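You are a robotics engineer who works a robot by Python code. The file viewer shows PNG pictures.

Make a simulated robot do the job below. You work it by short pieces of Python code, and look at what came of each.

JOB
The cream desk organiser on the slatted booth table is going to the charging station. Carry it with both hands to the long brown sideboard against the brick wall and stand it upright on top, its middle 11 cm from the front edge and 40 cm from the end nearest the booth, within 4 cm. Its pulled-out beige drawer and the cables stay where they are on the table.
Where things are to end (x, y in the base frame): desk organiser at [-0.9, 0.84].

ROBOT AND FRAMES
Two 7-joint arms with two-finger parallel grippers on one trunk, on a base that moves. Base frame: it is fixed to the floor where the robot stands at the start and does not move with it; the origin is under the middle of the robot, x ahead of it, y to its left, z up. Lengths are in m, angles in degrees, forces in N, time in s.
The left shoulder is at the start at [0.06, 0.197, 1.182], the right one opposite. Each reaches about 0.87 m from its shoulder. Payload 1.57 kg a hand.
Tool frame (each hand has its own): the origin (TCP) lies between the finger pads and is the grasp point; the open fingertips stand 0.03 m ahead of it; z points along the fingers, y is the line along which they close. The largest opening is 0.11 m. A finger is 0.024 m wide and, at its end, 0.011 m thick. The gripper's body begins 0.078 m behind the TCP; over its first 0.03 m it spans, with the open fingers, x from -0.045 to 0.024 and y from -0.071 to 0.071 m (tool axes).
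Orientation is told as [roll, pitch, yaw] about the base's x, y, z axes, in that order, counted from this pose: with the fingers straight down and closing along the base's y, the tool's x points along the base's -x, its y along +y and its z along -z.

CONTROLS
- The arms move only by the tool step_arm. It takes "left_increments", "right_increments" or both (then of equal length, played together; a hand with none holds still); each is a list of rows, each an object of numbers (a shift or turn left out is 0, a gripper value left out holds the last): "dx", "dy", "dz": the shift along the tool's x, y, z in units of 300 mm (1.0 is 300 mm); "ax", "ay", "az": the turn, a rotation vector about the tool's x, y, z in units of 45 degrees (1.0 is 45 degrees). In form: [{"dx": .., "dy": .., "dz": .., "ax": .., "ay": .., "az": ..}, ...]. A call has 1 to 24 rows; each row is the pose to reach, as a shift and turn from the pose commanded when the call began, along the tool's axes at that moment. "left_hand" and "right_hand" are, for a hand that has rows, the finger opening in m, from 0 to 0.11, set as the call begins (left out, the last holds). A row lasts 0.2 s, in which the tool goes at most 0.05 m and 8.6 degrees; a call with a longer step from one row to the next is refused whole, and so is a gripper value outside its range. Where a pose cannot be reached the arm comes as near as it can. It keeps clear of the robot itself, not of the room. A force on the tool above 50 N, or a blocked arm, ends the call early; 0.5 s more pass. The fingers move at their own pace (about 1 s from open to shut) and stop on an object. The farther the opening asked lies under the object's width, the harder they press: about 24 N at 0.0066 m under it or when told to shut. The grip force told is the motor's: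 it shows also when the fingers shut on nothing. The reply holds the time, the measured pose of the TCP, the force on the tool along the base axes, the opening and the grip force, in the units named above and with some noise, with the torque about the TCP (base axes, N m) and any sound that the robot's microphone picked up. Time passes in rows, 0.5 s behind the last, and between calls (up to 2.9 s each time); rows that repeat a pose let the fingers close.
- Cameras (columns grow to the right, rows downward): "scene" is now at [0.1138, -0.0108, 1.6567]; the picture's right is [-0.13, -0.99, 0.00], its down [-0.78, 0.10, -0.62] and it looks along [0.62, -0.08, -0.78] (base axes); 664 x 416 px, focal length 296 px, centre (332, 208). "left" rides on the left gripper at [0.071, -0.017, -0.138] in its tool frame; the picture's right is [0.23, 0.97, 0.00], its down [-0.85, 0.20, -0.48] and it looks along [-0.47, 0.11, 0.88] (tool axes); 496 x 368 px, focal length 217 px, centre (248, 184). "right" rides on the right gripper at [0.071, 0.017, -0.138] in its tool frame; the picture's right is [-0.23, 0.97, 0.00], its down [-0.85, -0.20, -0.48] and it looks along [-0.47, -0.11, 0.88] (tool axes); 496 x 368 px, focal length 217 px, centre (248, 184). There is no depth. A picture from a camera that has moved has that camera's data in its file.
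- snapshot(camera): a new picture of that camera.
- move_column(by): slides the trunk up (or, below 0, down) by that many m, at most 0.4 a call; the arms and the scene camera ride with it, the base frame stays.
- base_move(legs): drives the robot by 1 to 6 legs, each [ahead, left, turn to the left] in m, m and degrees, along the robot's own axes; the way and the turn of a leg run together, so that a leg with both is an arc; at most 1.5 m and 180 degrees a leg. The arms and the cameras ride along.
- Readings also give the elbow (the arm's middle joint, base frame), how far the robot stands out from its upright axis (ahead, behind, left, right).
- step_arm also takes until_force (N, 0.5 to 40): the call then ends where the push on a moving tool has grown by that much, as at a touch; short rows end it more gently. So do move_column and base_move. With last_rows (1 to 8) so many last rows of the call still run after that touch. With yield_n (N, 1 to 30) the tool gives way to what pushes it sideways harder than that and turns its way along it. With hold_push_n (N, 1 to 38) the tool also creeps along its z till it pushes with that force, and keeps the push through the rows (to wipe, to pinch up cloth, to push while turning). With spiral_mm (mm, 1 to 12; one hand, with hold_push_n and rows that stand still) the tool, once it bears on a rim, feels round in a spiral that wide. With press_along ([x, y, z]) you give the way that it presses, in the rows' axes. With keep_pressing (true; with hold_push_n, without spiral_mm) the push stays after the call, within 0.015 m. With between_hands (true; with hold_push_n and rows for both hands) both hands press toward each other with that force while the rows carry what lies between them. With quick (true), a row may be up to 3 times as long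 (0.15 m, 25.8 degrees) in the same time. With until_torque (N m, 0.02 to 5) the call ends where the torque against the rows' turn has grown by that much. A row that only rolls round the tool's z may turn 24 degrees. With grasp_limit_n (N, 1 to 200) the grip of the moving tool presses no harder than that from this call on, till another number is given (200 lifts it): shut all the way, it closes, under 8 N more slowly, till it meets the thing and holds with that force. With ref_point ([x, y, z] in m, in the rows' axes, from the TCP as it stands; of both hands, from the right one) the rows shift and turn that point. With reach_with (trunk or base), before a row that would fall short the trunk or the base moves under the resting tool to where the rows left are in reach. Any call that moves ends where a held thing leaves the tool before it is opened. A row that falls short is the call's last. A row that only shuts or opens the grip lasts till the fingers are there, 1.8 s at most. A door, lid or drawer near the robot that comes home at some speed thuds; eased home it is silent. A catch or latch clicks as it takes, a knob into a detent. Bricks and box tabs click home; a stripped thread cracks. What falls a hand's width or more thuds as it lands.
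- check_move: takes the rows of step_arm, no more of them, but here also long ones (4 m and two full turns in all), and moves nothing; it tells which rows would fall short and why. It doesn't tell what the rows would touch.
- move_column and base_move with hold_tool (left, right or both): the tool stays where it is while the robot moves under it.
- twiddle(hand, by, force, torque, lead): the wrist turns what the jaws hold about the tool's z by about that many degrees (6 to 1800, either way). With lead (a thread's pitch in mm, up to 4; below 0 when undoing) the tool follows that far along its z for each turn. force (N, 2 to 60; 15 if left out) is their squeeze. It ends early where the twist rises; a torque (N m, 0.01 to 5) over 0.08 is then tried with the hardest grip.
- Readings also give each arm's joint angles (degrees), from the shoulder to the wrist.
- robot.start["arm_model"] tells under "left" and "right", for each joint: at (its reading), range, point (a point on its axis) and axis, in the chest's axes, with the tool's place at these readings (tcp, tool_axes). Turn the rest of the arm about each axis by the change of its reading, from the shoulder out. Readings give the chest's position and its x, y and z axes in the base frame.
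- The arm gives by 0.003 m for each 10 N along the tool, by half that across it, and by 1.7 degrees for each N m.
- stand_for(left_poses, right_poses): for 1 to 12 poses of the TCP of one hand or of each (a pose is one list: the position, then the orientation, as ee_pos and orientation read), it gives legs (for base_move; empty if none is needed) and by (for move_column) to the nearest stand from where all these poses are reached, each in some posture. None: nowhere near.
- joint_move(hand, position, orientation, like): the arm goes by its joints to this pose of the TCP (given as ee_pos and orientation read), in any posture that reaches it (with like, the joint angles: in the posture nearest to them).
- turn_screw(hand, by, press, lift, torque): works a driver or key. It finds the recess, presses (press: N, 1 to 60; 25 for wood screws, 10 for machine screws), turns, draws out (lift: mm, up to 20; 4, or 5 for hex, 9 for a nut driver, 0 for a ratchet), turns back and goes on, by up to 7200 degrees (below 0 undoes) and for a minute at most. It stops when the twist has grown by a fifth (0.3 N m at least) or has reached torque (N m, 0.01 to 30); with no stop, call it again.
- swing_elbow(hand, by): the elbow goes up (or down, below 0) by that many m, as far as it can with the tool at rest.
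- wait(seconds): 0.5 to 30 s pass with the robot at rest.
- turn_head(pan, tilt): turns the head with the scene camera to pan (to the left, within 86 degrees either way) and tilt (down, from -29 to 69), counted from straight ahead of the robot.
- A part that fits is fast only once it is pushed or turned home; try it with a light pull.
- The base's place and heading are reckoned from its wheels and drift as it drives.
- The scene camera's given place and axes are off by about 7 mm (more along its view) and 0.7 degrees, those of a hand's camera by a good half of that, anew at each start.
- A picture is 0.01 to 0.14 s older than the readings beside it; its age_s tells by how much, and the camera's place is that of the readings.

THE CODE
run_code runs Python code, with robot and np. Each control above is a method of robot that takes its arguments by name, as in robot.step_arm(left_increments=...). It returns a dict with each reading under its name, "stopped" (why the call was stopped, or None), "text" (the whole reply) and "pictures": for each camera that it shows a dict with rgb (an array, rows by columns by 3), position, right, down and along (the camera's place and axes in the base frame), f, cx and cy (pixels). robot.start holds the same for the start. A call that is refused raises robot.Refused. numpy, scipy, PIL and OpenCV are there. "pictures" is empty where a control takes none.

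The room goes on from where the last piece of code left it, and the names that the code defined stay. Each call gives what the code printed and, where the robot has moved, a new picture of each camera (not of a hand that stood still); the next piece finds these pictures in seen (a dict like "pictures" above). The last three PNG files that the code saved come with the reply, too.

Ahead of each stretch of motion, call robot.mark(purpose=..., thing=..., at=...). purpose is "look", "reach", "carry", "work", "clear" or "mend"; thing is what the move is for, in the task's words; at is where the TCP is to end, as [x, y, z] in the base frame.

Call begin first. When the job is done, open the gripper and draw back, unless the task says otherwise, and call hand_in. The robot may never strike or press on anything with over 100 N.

Request:
begin()

```text
The code runs in /workdir/runs/start0.
t: 0.0
left_ee_pos: [0.5606, 0.1545, 1.1134]
left_orientation: [0.0, 0.2, -0.1]
left_wrist_force: [-0.6, 0.1, 0.0]
left_torque: [0.03, -0.01, -0.01]
left_grip_width: 0.1101
left_grip_force: 0.1
left_joint angles: [-3.9, 32.4, 1.6, 76.7, -0.9, 70.9, 5.6]
left_elbow: [0.2543, 0.1845, 1.4235]
right_ee_pos: [0.3977, -0.2126, 1.0827]
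right_orientation: [0.0, 0.1, 0.0]
right_wrist_force: [0.0, -0.1, 1.1]
right_torque: [-0.02, 0.0, 0.01]
right_grip_width: 0.11
right_grip_force: 0.1
right_joint angles: [-2.5, 5.9, -5.5, 121.6, 0.7, 52.5, -3.4]
right_elbow: [0.1296, -0.1974, 1.4841]
trunk travel left (down, up): [-0.677, 0.313]
robot x, y, heading: [0.0053, -0.0007, -0.0]
stands out: [0.606, 0.289, 0.268, 0.284]
chest position: [0.0029, -0.0003, 1.1815]
chest axes: [[1.0, 0.0, -0.0022], [0.0, 1.0, 0.0002], [0.0022, -0.0002, 1.0]]
head pan, tilt: [-7.4, 51.4]
at 0 s; pictures: scene, right, left
```

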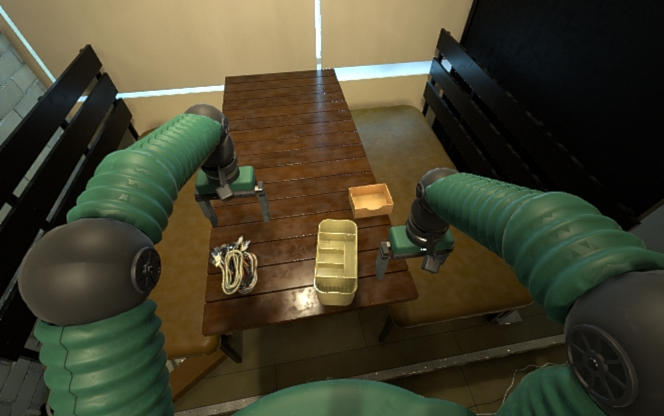

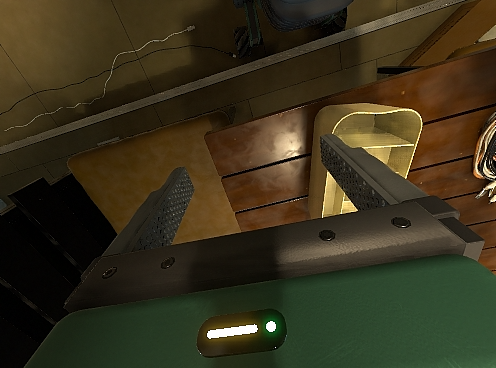

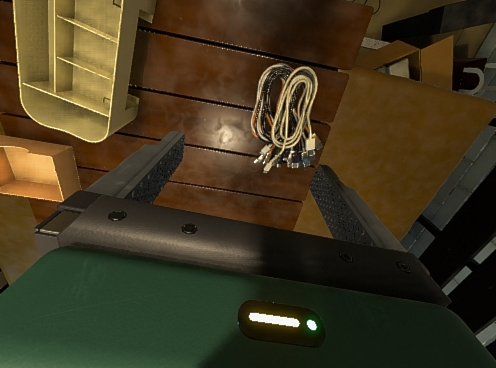

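```python
from PIL import Image
import os, json
s=robot.start
print(s.keys())
print(s['arm_model'])
for k,p in s['pictures'].items():
    print(k,{a:b for a,b in p.items() if a!='rgb'})
def save(p,name,crop=None,sc=2):
    im=Image.fromarray(np.array(p['rgb']).astype(np.uint8))
    if crop: im=im.crop(crop)
    im=im.resize((im.width*sc,im.height*sc),Image.LANCZOS); im.save(name)
P0=s['pictures']
save(P0['scene'],'a.png',(270,160,430,330),6)
save(P0['left'],'b.png',(0,0,220,220),4)
save(P0['right'],'c.png',(280,70,470,260),5)
```

```text
dict_keys(['stopped', 'text', 't', 'left_ee_pos', 'left_orientation', 'left_wrist_force', 'left_torque', 'left_grip_width', 'left_grip_force', 'left_joint angles', 'left_elbow', 'right_ee_pos', 'right_orientation', 'right_wrist_force', 'right_torque', 'right_grip_width', 'right_grip_force', 'right_joint angles', 'right_elbow', 'trunk travel left (down, up)', 'robot x, y, heading', 'stands out', 'chest position', 'chest axes', 'head pan, tilt', 'pictures', 'arm_model'])
{'left': {'at': [-3.92, 32.39, 1.59, 76.7, -0.9, 70.86, 5.55], 'range': [[-129.0, 129.0], [-18.0, 155.0], [-147.0, 147.0], [2.0, 147.0], [-164.0, 164.0], [-115.0, 115.0], [-172.0, 172.0]], 'point': [[0.0576, 0.1974, -0.0989], [0.0574, 0.1974, 0.0011], [0.1071, 0.194, 0.0799], [0.2527, 0.1831, 0.2448], [0.3575, 0.1734, 0.2462], [0.5555, 0.1542, 0.1778], [0.5557, 0.1542, 0.1078]], 'axis': [[-0.0022, 0.0002, 1.0], [0.0684, 0.9977, 0.0], [-0.5326, 0.0365, -0.8456], [0.0917, 0.9957, -0.0148], [-0.9413, 0.0915, 0.3248], [0.0968, 0.9953, 0.0001], [-0.0032, 0.0002, 1.0]], 'slides': [False, False, False, False, False, False, False], 'tcp': [0.5563, 0.1541, -0.0652], 'tool_axes': [[-1.0, 0.0, -0.0032], [0.0, 1.0, -0.0002], [0.0032, -0.0002, -1.0]]}, 'right': {'at': [-2.49, 5.9, -5.46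, 121.56, 0.72, 52.51, -3.38], 'range': [[-129.0, 129.0], [-18.0, 155.0], [-147.0, 147.0], [2.0, 147.0], [-164.0, 164.0], [-115.0, 115.0], [-172.0, 172.0]], 'point': [[0.0576, -0.197, -0.0989], [0.0574, -0.197, 0.0011], [0.0668, -0.1965, 0.0938], [0.1239, -0.1974, 0.3066], [0.224, -0.2028, 0.2749], [0.3911, -0.2127, 0.1474], [0.3913, -0.2127, 0.0774]], 'axis': [[0.0022, -0.0002, -1.0], [-0.0434, 0.9991, -0.0003], [0.1005, 0.0047, 0.9949], [0.0514, 0.9986, -0.0099], [0.7941, -0.0469, -0.606], [0.059, 0.9983, 0.0001], [0.0033, -0.0001, -1.0]], 'slides': [False, False, False, False, False, False, False], 'tcp': [0.3919, -0.2127, -0.0956], 'tool_axes': [[-1.0, 0.0001, -0.0033], [0.0001, 1.0, -0.0001], [0.0033, -0.0001, -1.0]]}}
scene {'position': array([ 0.1138, -0.0108,  1.6567]), 'right': array([-1.294e-01, -9.916e-01,  1.000e-04]), 'down': array([-0.7759,  0.1012, -0.6227]), 'along': array([ 0.6175, -0.0806, -0.7824]), 'f': 295.8, 'cx': 332.0, 'cy': 208.0, 'age_s': 0.022}
right {'position': array([ 0.3264, -0.1959,  1.2204]), 'right': array([0.2272, 0.9738, 0.0013]), 'down': array([ 0.8555, -0.2002,  0.4774]), 'along': array([ 0.4652, -0.1073, -0.8786]), 'f': 217.1, 'cx': 248.0, 'cy': 184.0, 'age_s': 0.039}
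left {'position': array([0.4915, 0.1364, 1.2525]), 'right': array([-2.274e-01,  9.738e-01,  6.000e-04]), 'down': array([0.8559, 0.1995, 0.4772]), 'along': array([ 0.4646,  0.109 , -0.8788]), 'f': 217.1, 'cx': 248.0, 'cy': 184.0, 'age_s': 0.043}
at 0 s; pictures: a.png, b.png, c.png
```

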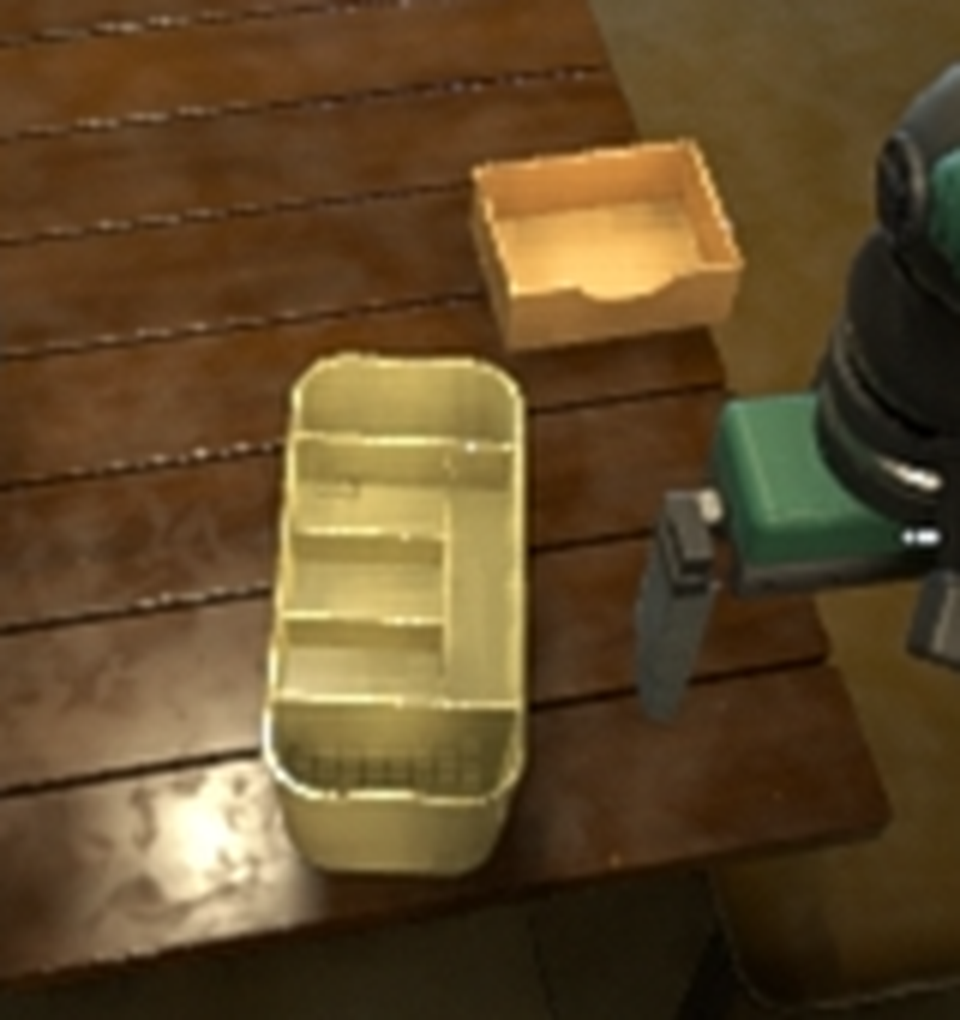

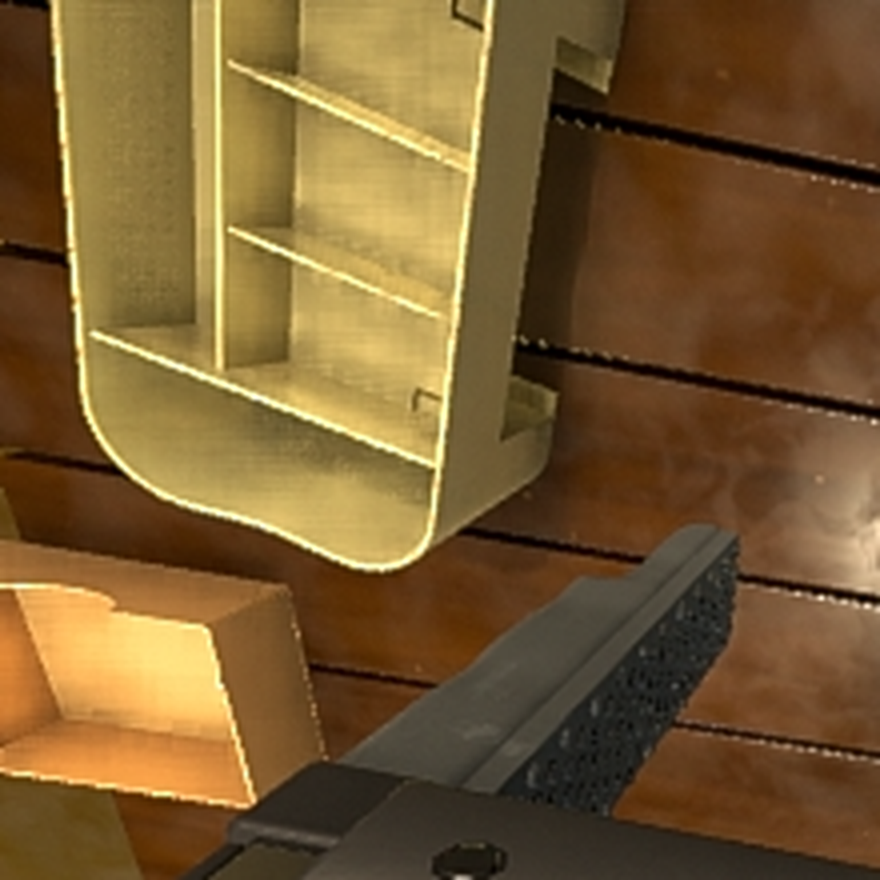

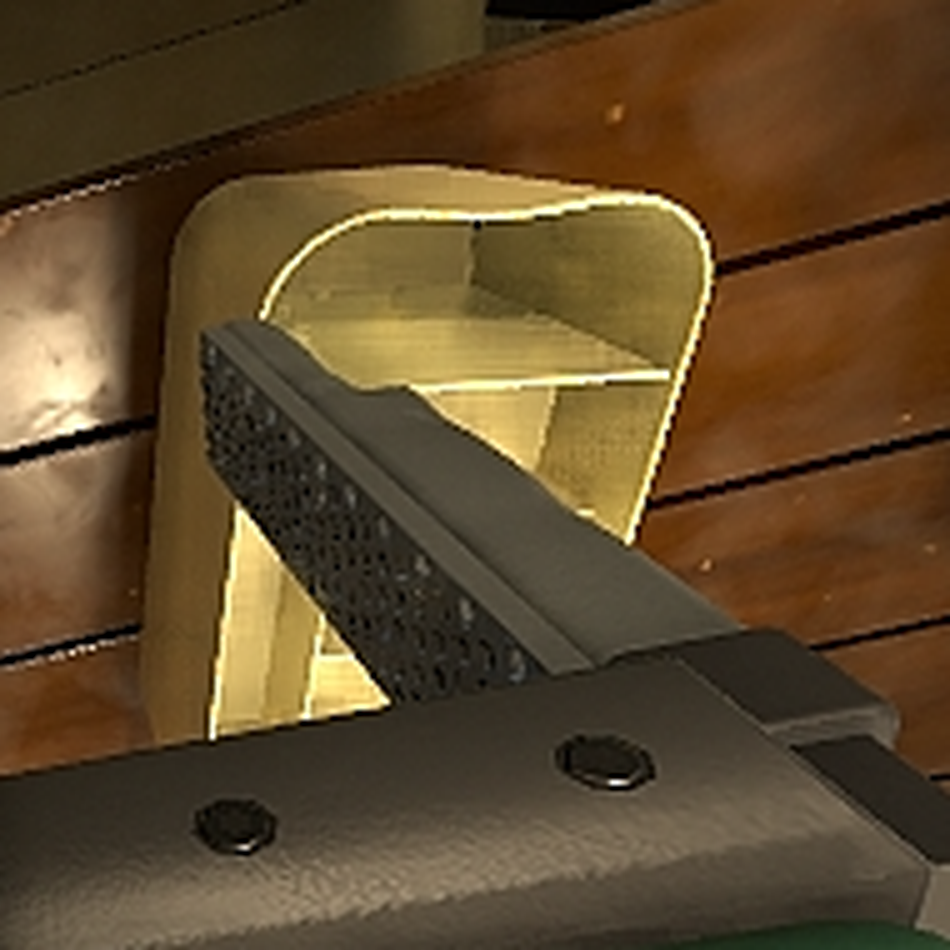

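```python
def ray(p,u,v):
    d=np.array(p['along'])+np.array(p['right'])*(u-p['cx'])/p['f']+np.array(p['down'])*(v-p['cy'])/p['f']
    return np.array(p['position']),d/np.linalg.norm(d)
def tri(*obs):
    A=np.zeros((3,3));b=np.zeros(3);R=[ray(*o) for o in obs]
    for o,d in R:
        M=np.eye(3)-np.outer(d,d);A+=M;b+=M@o
    x=np.linalg.solve(A,b)
    return x.round(4),[round(float(np.linalg.norm(np.cross(x-o,d))),4) for o,d in R]
def onz(p,u,v,z):
    o,d=ray(p,u,v);return (o+d*(z-o[2])/d[2]).round(4)
def proj(p,x):
    r=np.array(x)-np.array(p['position']);z=r@np.array(p['along'])
    return np.array([p['cx']+p['f']*(r@np.array(p['right']))/z,p['cy']+p['f']*(r@np.array(p['down']))/z])
S=lambda x,y:(P0['scene'],270+x/6,160+y/6)
L=lambda x,y:(P0['left'],x/4,y/4)
Rr=lambda x,y:(P0['right'],280+x/5,70+y/5)
print('A',tri(S(297,437),L(437,465)))
print('B',tri(S(517,447),L(92,333)))
print('C',tri(S(275,697),Rr(670,375)))
print('D',tri(S(293,530),L(443,316)))
print('E',tri(S(283,617),L(470,168)))
print('D2',tri(S(445,535),L(230,230)))
print('E2',tri(S(443,622),L(230,63)))
print('drawer near-left top',tri(S(510,295),L(210,626)))
print('drawer near-left bottom',tri(S(507,350),L(288,587)))
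print('drawer far-left top',tri(S(474,168),L(252,803)))
print('table speck',tri(S(616,858),Rr(615,113)))
print('table corner',tri(S(888,815),(P0['right'],205,135)))
```

```text
A (array([ 0.5944, -0.0375,  0.94  ]), [0.0015, 0.0015])
B (array([ 0.575 , -0.1421,  0.9414]), [0.0024, 0.0024])
C (array([ 0.4546, -0.0132,  0.9576]), [0.0038, 0.0038])
D (array([ 0.5441, -0.0311,  0.94  ]), [0.0028, 0.0028])
E (array([ 0.5008, -0.0222,  0.937 ]), [0.0025, 0.0025])
D2 (array([ 0.5361, -0.1012,  0.9315]), [0.0016, 0.0016])
E2 (array([ 0.4907, -0.0932,  0.932 ]), [0.0014, 0.0014])
drawer near-left top (array([ 0.7029, -0.1641,  0.8948]), [0.0019, 0.0019])
drawer near-left bottom (array([ 0.7025, -0.1656,  0.8445]), [0.002, 0.002])
drawer far-left top (array([ 0.7938, -0.1589,  0.8989]), [0.0013, 0.0013])
table speck (array([ 0.3397, -0.117 ,  1.0834]), [0.0203, 0.0203])
table corner (array([ 0.4166, -0.3009,  0.8226]), [0.0025, 0.0025])
at 0 s; pictures: none, as the robot has not moved
```

```python
import cv2
def ortho(p,z,x0,x1,y0,y1,res=0.0005,grid=0.02,lab=1):
    # picture: up=+x, left=+y
    xs=np.arange(x1,x0,-res);ys=np.arange(y1,y0,-res)
    X,Y=np.meshgrid(xs,ys,indexing='ij')
    r=np.stack([X,Y,np.full_like(X,z)],-1)-np.array(p['position'])
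    zz=r@np.array(p['along']); zz=np.where(zz>0.01,zz,np.nan)
    u=p['cx']+p['f']*(r@np.array(p['right']))/zz-0.5;v=p['cy']+p['f']*(r@np.array(p['down']))/zz-0.5
    u=np.nan_to_num(u,nan=-10);v=np.nan_to_num(v,nan=-10)
    im=cv2.remap(np.ascontiguousarray(p['rgb']).astype(np.uint8),u.astype(np.float32),v.astype(np.float32),cv2.INTER_CUBIC)
    ov=im.copy()
    for i in range(int(np.ceil(x0/grid)),int(np.floor(x1/grid))+1):
        rr=int(round((x1-i*grid)/res));cv2.line(ov,(0,rr),(im.shape[1],rr),(0,255,255),1)
    for j in range(int(np.ceil(y0/grid)),int(np.floor(y1/grid))+1):
        cc=int(round((y1-j*grid)/res));cv2.line(ov,(cc,0),(cc,im.shape[0]),(0,255,255),1)
    im=cv2.addWeighted(im,0.75,ov,0.25,0)
    for i in range(int(np.ceil(x0/grid)),int(np.floor(x1/grid))+1):
        if i%lab==0: cv2.putText(im,'%.2f'%(i*grid),(0,int(round((x1-i*grid)/res))-2),0,0.35,(255,255,255),1)
    for j in range(int(np.ceil(y0/grid)),int(np.floor(y1/grid))+1):
        if j%lab==0: cv2.putText(im,'%.2f'%(j*grid),(int(round((y1-j*grid)/res))-14,10),0,0.35,(255,255,255),1)
    return im
ims=[ortho(P0[k],0.94,0.36,0.68,-0.18,0.03) for k in('scene','left','right')]
Image.fromarray(np.hstack(ims)).save('a.png')
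def bright(p,name,g=0.55,sc=2,crop=None):
    q=dict(p);q['rgb']=(255*(np.array(p['rgb'])/255.)**g);save(q,name,crop,sc)
bright(P0['scene'],'b.png');bright(P0['right'],'c.png')
```

```text
at 0 s; pictures: a.png, b.png, c.png
```

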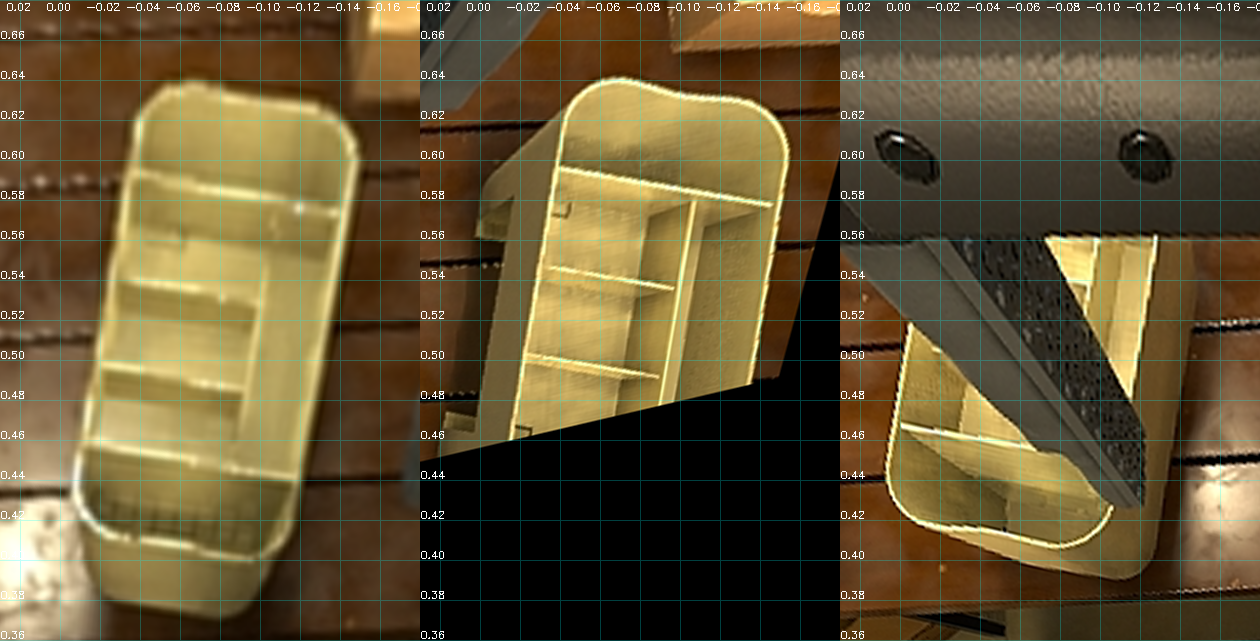

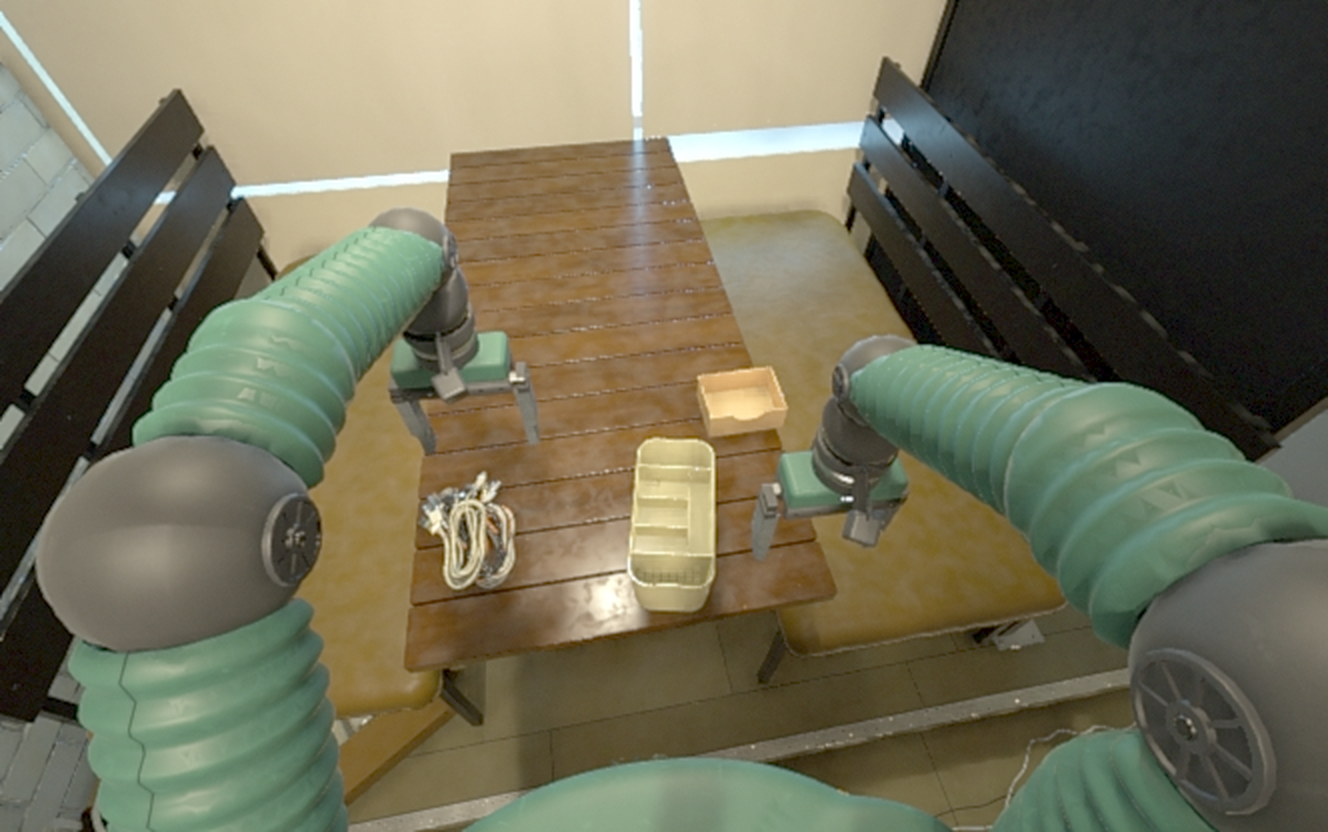

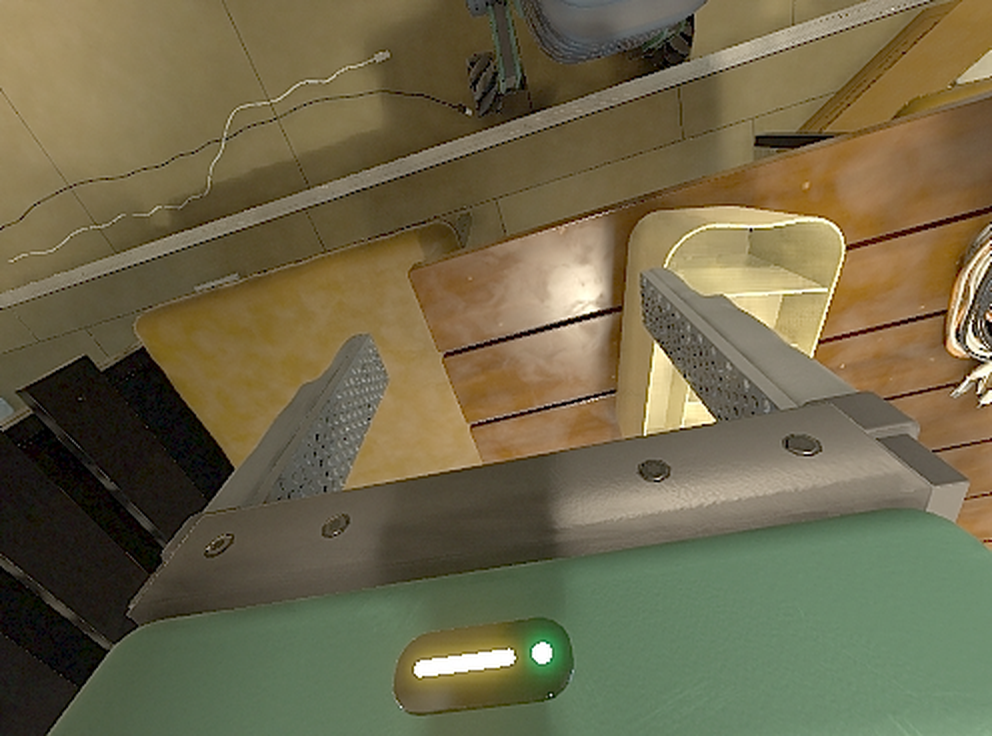

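```python
robot.mark(purpose="look",thing="long brown sideboard",at=[0.5606,0.1545,1.1134])
r=robot.turn_head(pan=86,tilt=42)
print(r['text'])
P1=robot.snapshot(camera='scene')['pictures']['scene']
bright(P1,'a.png')
print({a:b for a,b in P1.items() if a!='rgb'})
print(proj(P1,[-0.9,0.84,0.8]))
```

```text
t: 2.1
left_ee_pos: [0.5608, 0.1548, 1.1134]
left_orientation: [0.0, 0.2, -0.1]
left_wrist_force: [0.3, 0.4, 0.5]
left_torque: [-0.01, 0.01, 0.01]
left_grip_width: 0.1101
left_grip_force: 0.1
left_joint angles: [-3.9, 32.5, 1.6, 76.6, -0.9, 71.0, 5.5]
left_elbow: [0.2543, 0.1845, 1.4235]
right_ee_pos: [0.3978, -0.2127, 1.0823]
right_orientation: [0.0, 0.1, 0.0]
right_wrist_force: [-0.4, -0.1, 0.3]
right_torque: [-0.05, 0.0, -0.06]
right_grip_width: 0.11
right_grip_force: 0.0
right_joint angles: [-2.5, 6.0, -5.5, 121.5, 0.7, 52.5, -3.4]
right_elbow: [0.1289, -0.1961, 1.4843]
trunk travel left (down, up): [-0.677, 0.313]
robot x, y, heading: [0.0053, -0.0007, -0.0]
stands out: [0.607, 0.289, 0.268, 0.284]
chest position: [0.0028, -0.0003, 1.1815]
chest axes: [[1.0, 0.0, -0.0022], [0.0, 1.0, 0.0001], [0.0022, -0.0001, 1.0]]
head pan, tilt: [86.0, 41.9]
{'position': array([0.0399, 0.0893, 1.671 ]), 'right': array([ 0.9976, -0.0697, -0.0022]), 'down': array([-0.0482, -0.6664, -0.744 ]), 'along': array([ 0.0504,  0.7423, -0.6682]), 'f': 295.8, 'cx': 332.0, 'cy': 208.0, 'age_s': 0.036}
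[ 64.32695703 260.30205894]
at 2 s; pictures: scene, a.png
```

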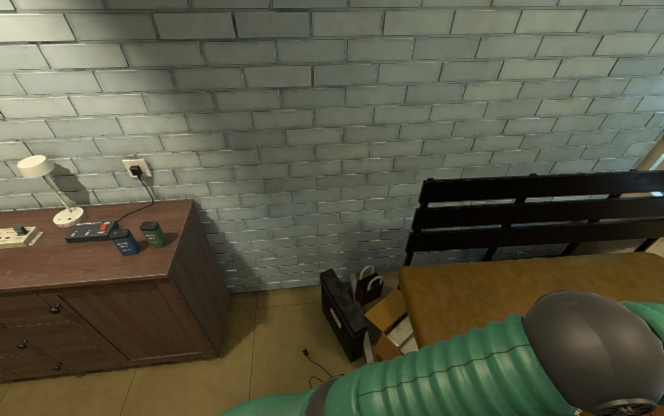

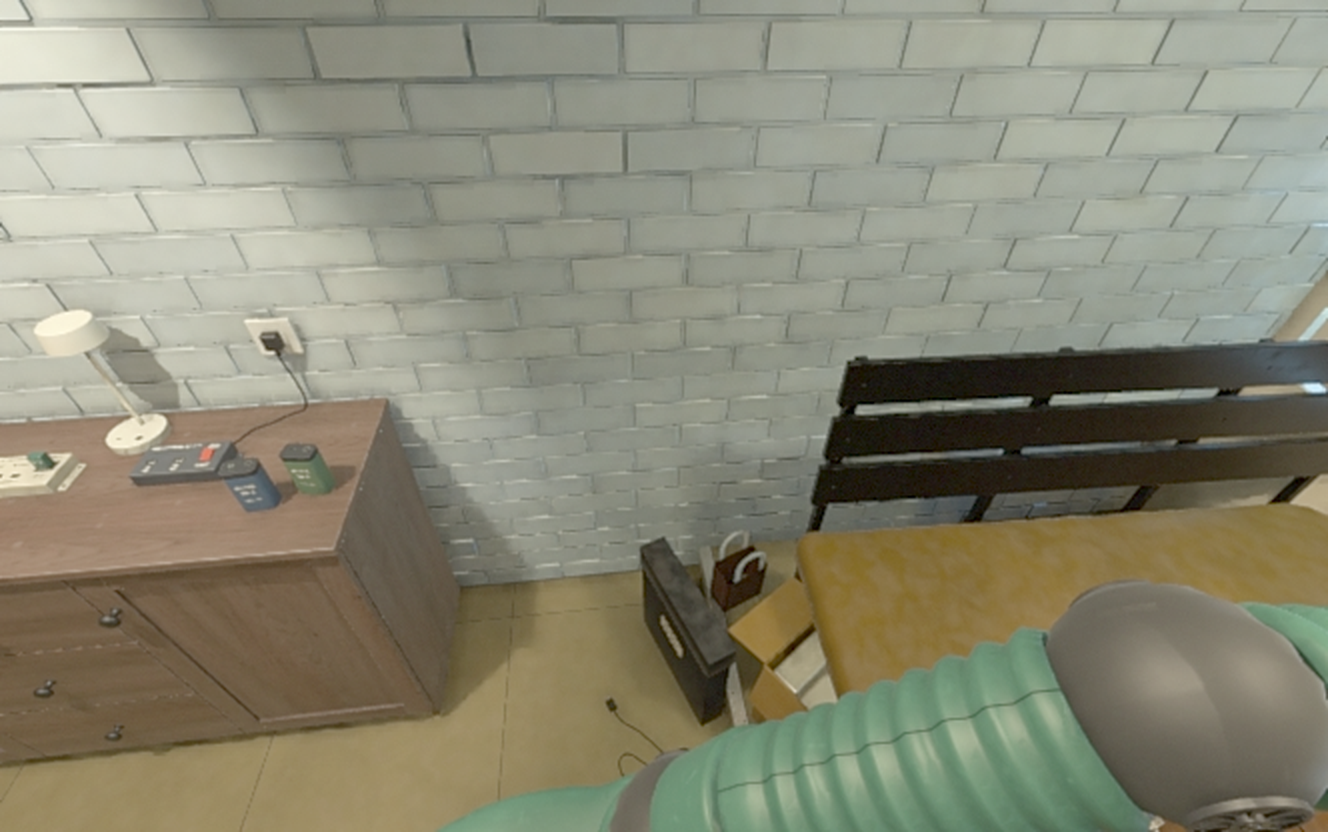

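```python
bright(P1,'a.png',0.6,5,(0,170,250,390))
print('foot',onz(P1,440/2,713/2,0), 'foot left',onz(P1,10/2,765/2,0),'back foot',onz(P1,461/2,587/2,0))
for z in (0.76,0.78,0.8,0.82,0.84,0.86):
    print(z,onz(P1,335/2,549/2,z),onz(P1,387/2,398/2,z),onz(P1,0,577/2,z))
Image.fromarray(ortho(P1,0.82,-1.3,-0.4,0.6,1.3,0.001,0.05)).save('b.png')
```

```text
foot [-0.5244  0.7863 -0.    ] foot left [-1.5951  0.734   0.    ] back foot [-0.5392  1.1754 -0.    ]
0.76 [-0.5227  0.7786  0.76  ] [-0.547   1.2133  0.76  ] [-1.0959  0.76    0.76  ]
0.78 [-0.5104  0.7635  0.78  ] [-0.5341  1.1886  0.78  ] [-1.0709  0.7453  0.78  ]
0.8 [-0.498   0.7484  0.8   ] [-0.5212  1.1639  0.8   ] [-1.046   0.7305  0.8   ]
0.82 [-0.4857  0.7332  0.82  ] [-0.5083  1.1392  0.82  ] [-1.0211  0.7158  0.82  ]
0.84 [-0.4733  0.7181  0.84  ] [-0.4955  1.1146  0.84  ] [-0.9961  0.7011  0.84  ]
0.86 [-0.461  0.703  0.86 ] [-0.4826  1.0899  0.86  ] [-0.9712  0.6864  0.86  ]
at 2 s; pictures: a.png, b.png
```

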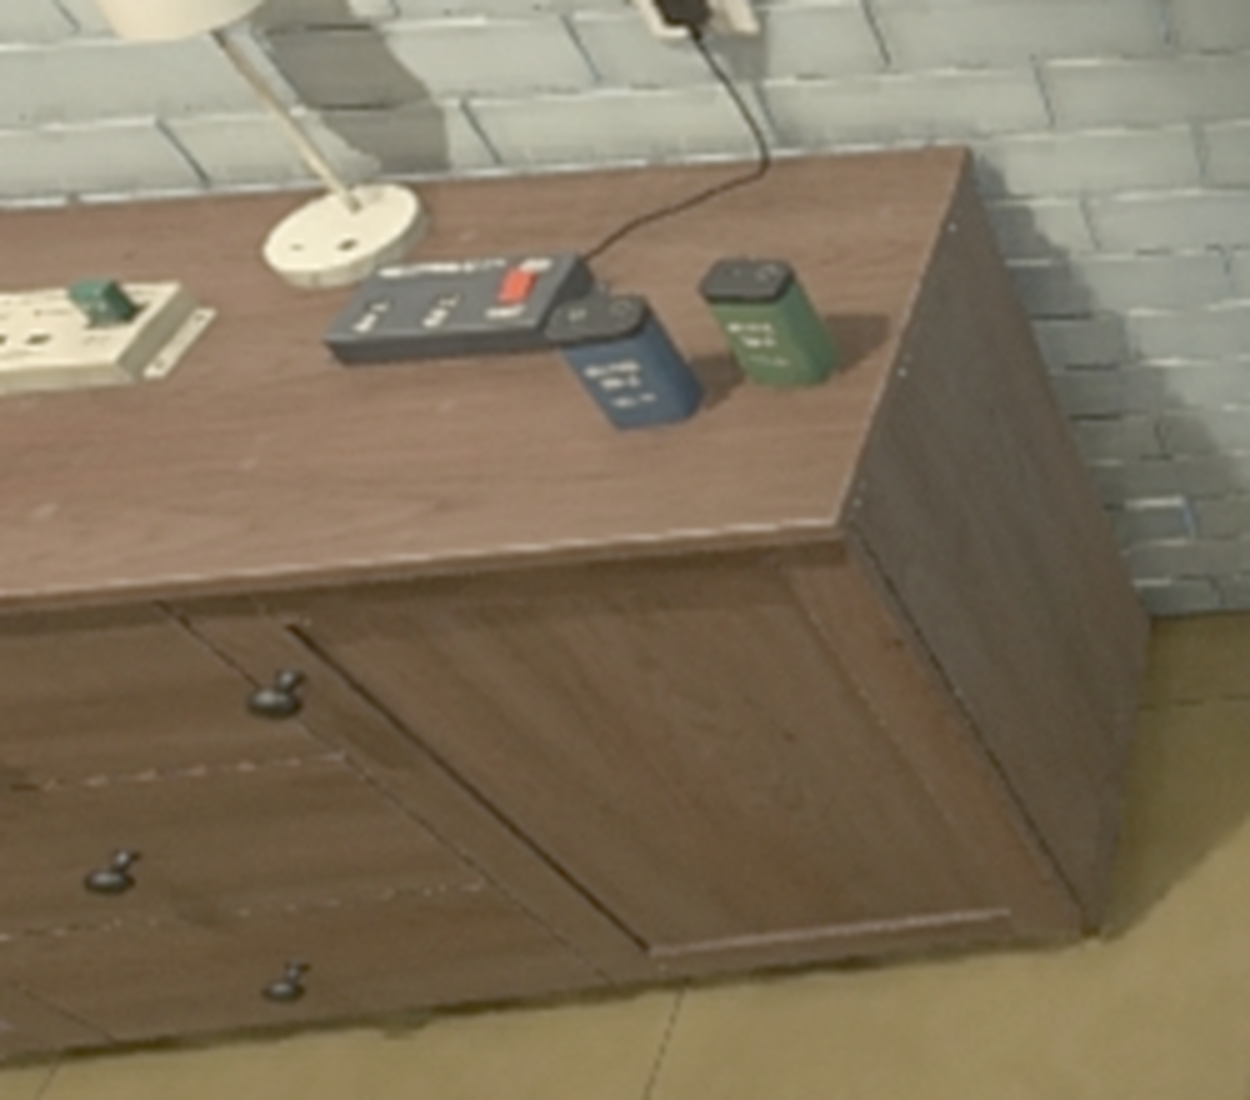

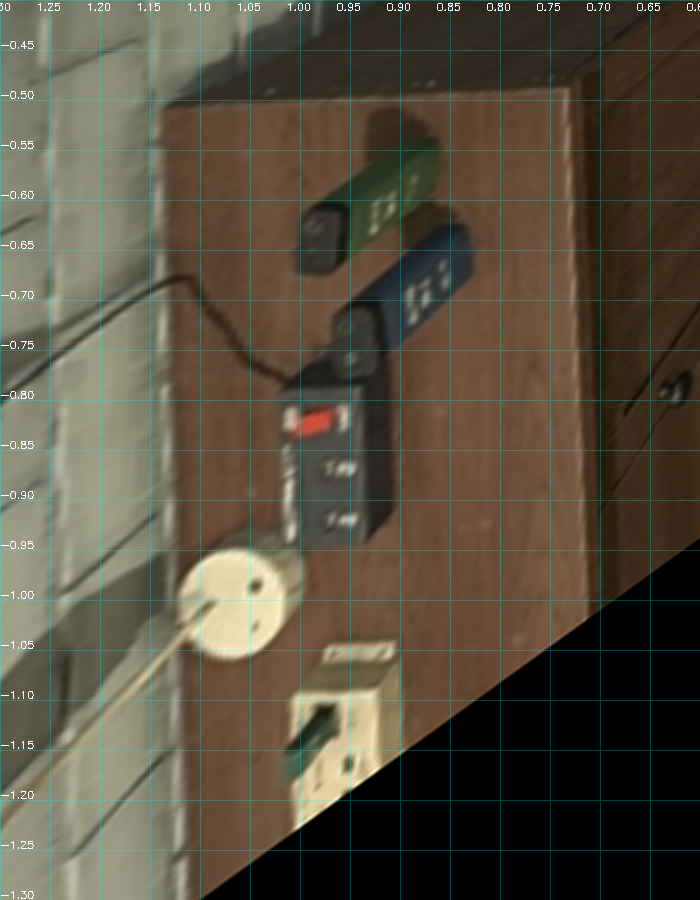

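```python
from scipy.spatial.transform import Rotation as Ro, Slerp
R0=np.diag([-1.,1,-1])
def RM(rpy): return Ro.from_euler('xyz',rpy,degrees=True).as_matrix()@R0
def RPY(R): return Ro.from_matrix(R@R0).as_euler('xyz',degrees=True)
def row(p0,Ra,p,Rb):
    d=Ra.T@(np.array(p)-np.array(p0))/0.3; a=Ro.from_matrix(Ra.T@Rb).as_rotvec(degrees=True)/45
    return dict(zip(['dx','dy','dz','ax','ay','az'],[float(x) for x in list(d)+list(a)]))
st=r
def pose(h): return np.array(st[h+'_ee_pos']),RM(st[h+'_orientation'])
def line(h,p,R,n):
    p0,Ra=pose(h);sl=Slerp([0,1],Ro.from_matrix([Ra,R]))
    return [row(p0,Ra,p0+(np.array(p)-p0)*t,sl(t).as_matrix()) for t in np.linspace(0,1,n+1)[1:]]
far=np.array([0.627,-0.093,0.93]);near=np.array([0.408,-0.055,0.93])
for name,(pl,pr,yl,yr) in dict(A=(near,far,80,80),B=(far,near,-100,-100),A2=(near,far,-100,80),B2=(far,near,-100,80)).items():
    c=robot.check_move(left_increments=line('left',pl,RM([0,0,yl]),8),right_increments=line('right',pr,RM([0,0,yr]),8))
    print(name,c['text'],[k for k in c])
ims=[ortho(P0[k],0.952,0.36,0.68,-0.18,0.03) for k in('scene','left','right')]
Image.fromarray(np.hstack(ims)).save('a.png')
```

```text
A every row is in reach ['stopped', 'text', 'every row is in reach', 'pictures']
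B left hand would fall short: row 8 (row 8: the arm is stretched; short by 0.02 m and 6.0 degrees; no clear posture reaches the last pose from here; it does with the base 0.1 m ahead and 0.0 to the left; it does with the tool turned by [-3.0, -15.0, 0.0] degrees about the base axes; with reach_with the robot looks for a place from which the rows are in reach) ['stopped', 'text', 'left hand would fall short', 'pictures']
A2 every row is in reach ['stopped', 'text', 'every row is in reach', 'pictures']
B2 left hand would fall short: row 8 (row 8: the arm is stretched; short by 0.02 m and 6.0 degrees; no clear posture reaches the last pose from here; it does with the base 0.1 m ahead and 0.0 to the left; it does with the tool turned by [-3.0, -15.0, 0.0] degrees about the base axes; with reach_with the robot looks for a place from which the rows are in reach) ['stopped', 'text', 'left hand would fall short', 'pictures']
at 2 s; pictures: scene, a.png
```

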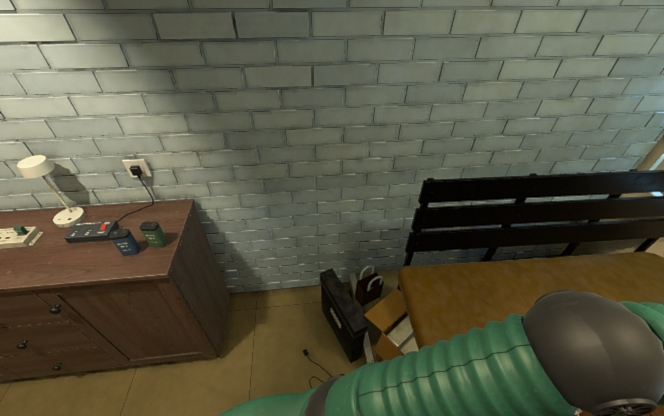

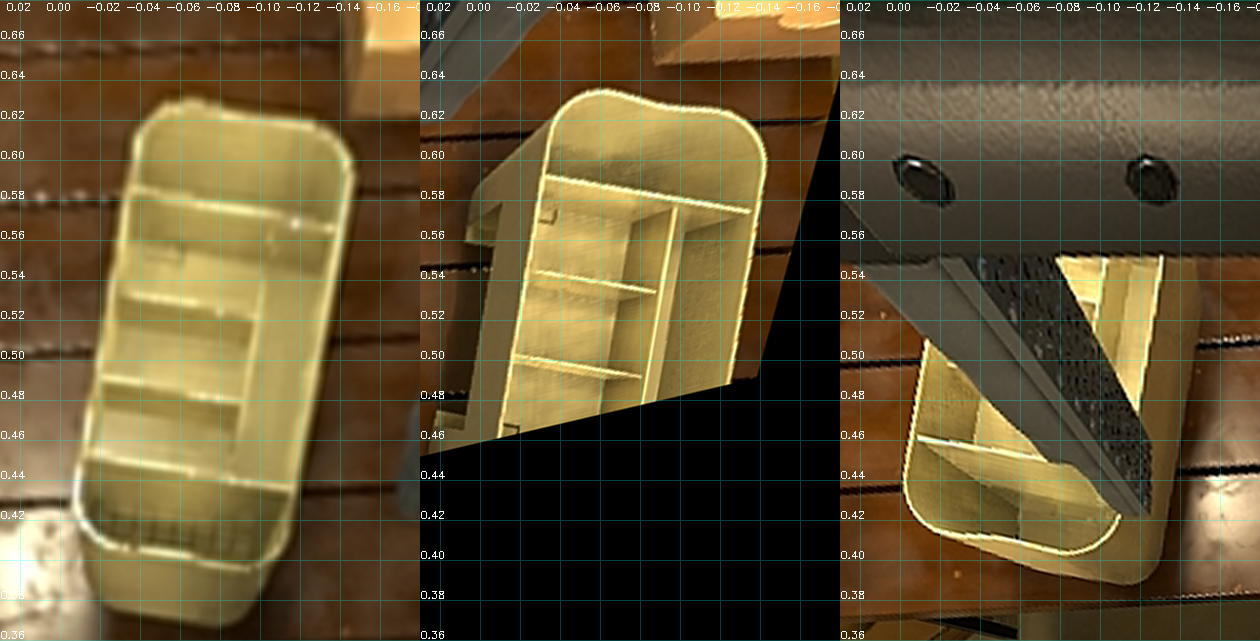

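```python
def Rz(a): return Ro.from_euler('z',a,degrees=True).as_matrix()
yaw=-9.8
ax=Rz(yaw)@np.array([1.,0,0])
RL=Ro.from_rotvec(ax*-8,degrees=True).as_matrix()@RM([0,0,90+yaw])
RR=Ro.from_rotvec(ax*8,degrees=True).as_matrix()@RM([0,0,90+yaw])
print(RL[:,2],RR[:,2])
gL=np.array([0.406,-0.056,0.932]);gR=np.array([0.627,-0.094,0.932])
hL=gL-RL[:,2]*0.075;hR=gR-RR[:,2]*0.075
cmd={h:pose(h) for h in('left','right')}
def ease(n):
    t=np.linspace(0,1,n+1)[1:];return 0.35*t+0.65*(3*t**2-2*t**3)
pl,Rl=cmd['left'];pr,Rr_=cmd['right']
m0=(pl+pr)/2;m1=(hL+hR)/2;d0=pr-pl;d1=hR-hL
a0,a1=np.arctan2(d0[1],d0[0]),np.arctan2(d1[1],d1[0]);l0,l1=np.hypot(*d0[:2]),np.hypot(*d1[:2])
sL=Slerp([0,1],Ro.from_matrix([Rl,RL]));sR=Slerp([0,1],Ro.from_matrix([Rr_,RR]))
WL=[];WR=[]
for t in np.clip(ease(14),0,1):
    a=a0+(a1-a0)*t;l=l0+(l1-l0)*t;d=np.array([l*np.cos(a),l*np.sin(a),d0[2]+(d1[2]-d0[2])*t]);m=m0+(m1-m0)*t
    WL.append((m-d/2,sL(t).as_matrix()));WR.append((m+d/2,sR(t).as_matrix()))
def rows(h,W): return [row(*cmd[h],p,R) for p,R in W]
def go(WL,WR,**k):
    global st
    st=robot.step_arm(left_increments=rows('left',WL),right_increments=rows('right',WR),**k)
    if st['stopped'] is None: cmd['left']=WL[-1];cmd['right']=WR[-1]
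    else:
        for h in cmd: cmd[h]=pose(h)
    print(st['stopped']);print(st['text']);return st
c=robot.check_move(left_increments=rows('left',WL),right_increments=rows('right',WR));print(c['text'])
assert RL[1,2]<0 and RR[1,2]>0
if 'every row is in reach' in c:
    robot.mark(purpose="reach",thing="cream desk organiser",at=[float(x) for x in gR])
    robot.turn_head(pan=-8,tilt=56)
    go(WL,WR,left_hand=0.034,right_hand=0.034)
    print(hL,RPY(RL),hR,RPY(RR))
    P2=st['pictures']
    save(P2['left'],'a.png');save(P2['right'],'b.png')
```

```text
[-0.02368858 -0.13714227 -0.99026807] [ 0.02368858  0.13714227 -0.99026807]
every row is in reach
None
t: 8.2
left_ee_pos: [0.4074, -0.047, 1.0051]
left_orientation: [-0.2, 7.9, 80.3]
left_wrist_force: [-0.3, -0.3, 0.6]
left_torque: [0.01, -0.01, 0.01]
left_grip_width: 0.0337
left_grip_force: 0.1
left_joint angles: [-29.3, 25.8, 2.0, 110.1, 9.8, 41.3, 104.1]
left_elbow: [0.2065, 0.1139, 1.4481]
right_ee_pos: [0.6223, -0.1041, 1.01]
right_orientation: [0.0, -8.1, 80.2]
right_wrist_force: [0.1, 0.0, -0.2]
right_torque: [0.0, 0.0, 0.01]
right_grip_width: 0.0342
right_grip_force: 0.2
right_joint angles: [1.1, 51.2, 13.6, 64.7, -3.2, 62.4, -71.5]
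right_elbow: [0.3255, -0.1932, 1.3506]
left joints allow a turn about the tool's z of: [330.0, 0.0]
right joints allow a turn about the tool's z of: [260.0, -120.0]
trunk travel left (down, up): [-0.677, 0.313]
robot x, y, heading: [0.0053, -0.0007, -0.0]
stands out: [0.68, 0.289, 0.288, 0.266]
chest position: [0.0032, -0.0008, 1.1816]
chest axes: [[1.0, 0.0, -0.0024], [0.0, 1.0, 0.0006], [0.0024, -0.0006, 1.0]]
head pan, tilt: [-8.0, 55.9]
[ 0.40777664 -0.04571433  1.00627011] [6.36110936e-15 8.00000000e+00 8.02000000e+01] [ 0.62522336 -0.10428567  1.00627011] [-6.36110936e-15 -8.00000000e+00  8.02000000e+01]
Traceback (most recent call last):
  File "code7", line 37, in <module>
    save(P2['left'],'a.png');save(P2['right'],'b.png')
         ~~^^^^^^^^
KeyError: 'left'
at 8 s; pictures: scene, right, left
```

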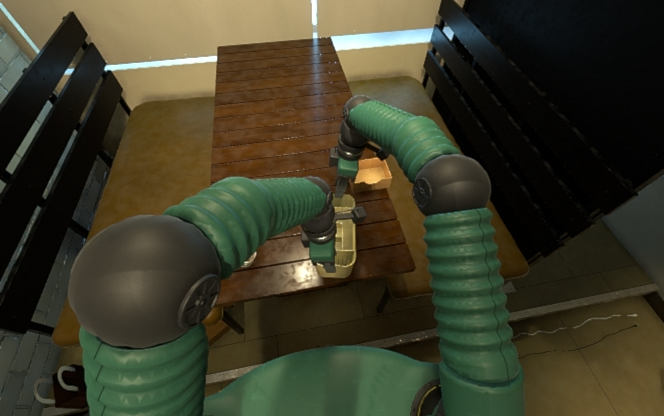

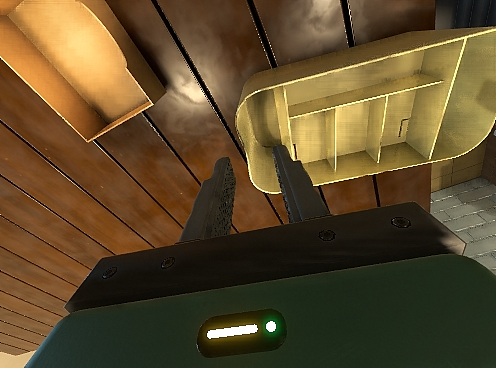

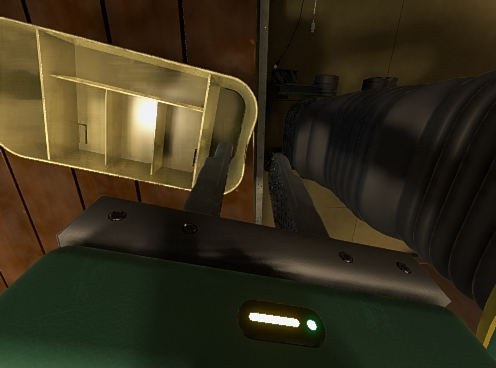

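```python
sn={k:robot.snapshot(camera=k) for k in('left','right')}
P2={k:sn[k]['pictures'][k] for k in sn}
print(sn['right']['text'])
for k in P2: print({a:b for a,b in P2[k].items() if a!='rgb'})
ims=[ortho(P2[k],0.952,0.36,0.68,-0.18,0.03) for k in('left','right')]+[ortho(P0['left'],0.952,0.36,0.68,-0.18,0.03)]
Image.fromarray(np.hstack(ims)).save('a.png')
def marks(p,pts,name,crop,sc=4,g=0.7):
    im=Image.fromarray((255*(np.array(p['rgb'])/255.)**g).astype(np.uint8)).crop(crop);im=np.array(im.resize((im.width*sc,im.height*sc),Image.LANCZOS))
    for x in pts:
        u=(proj(p,x)-crop[:2])*sc;cv2.circle(im,(int(u[0]),int(u[1])),4,(255,0,0),1)
    Image.fromarray(im).save(name)
marks(P2['left'],[gL-RL[:,2]*0.02]+[hL+RL@[a,b,0.03] for a in(-.012,.012) for b in(-.017,.017)],'b.png',(0,0,320,240))
marks(P2['right'],[gR-RR[:,2]*0.02]+[hR+RR@[a,b,0.03] for a in(-.012,.012) for b in(-.017,.017)],'c.png',(176,0,496,240))
```

```text
taken
{'position': array([ 0.4162, -0.0999,  1.1542]), 'right': array([-0.9979, -0.0578,  0.0303]), 'down': array([-0.0432,  0.9337,  0.3555]), 'along': array([-0.0488,  0.3535, -0.9341]), 'f': 217.1, 'cx': 248.0, 'cy': 184.0, 'age_s': 0.023}
{'position': array([ 0.5902, -0.1896,  1.1361]), 'right': array([-0.9214,  0.3873,  0.0319]), 'down': array([0.3291, 0.7342, 0.5938]), 'along': array([ 0.2066,  0.5576, -0.804 ]), 'f': 217.1, 'cx': 248.0, 'cy': 184.0, 'age_s': 0.052}
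at 8 s; pictures: a.png, b.png, c.png
```

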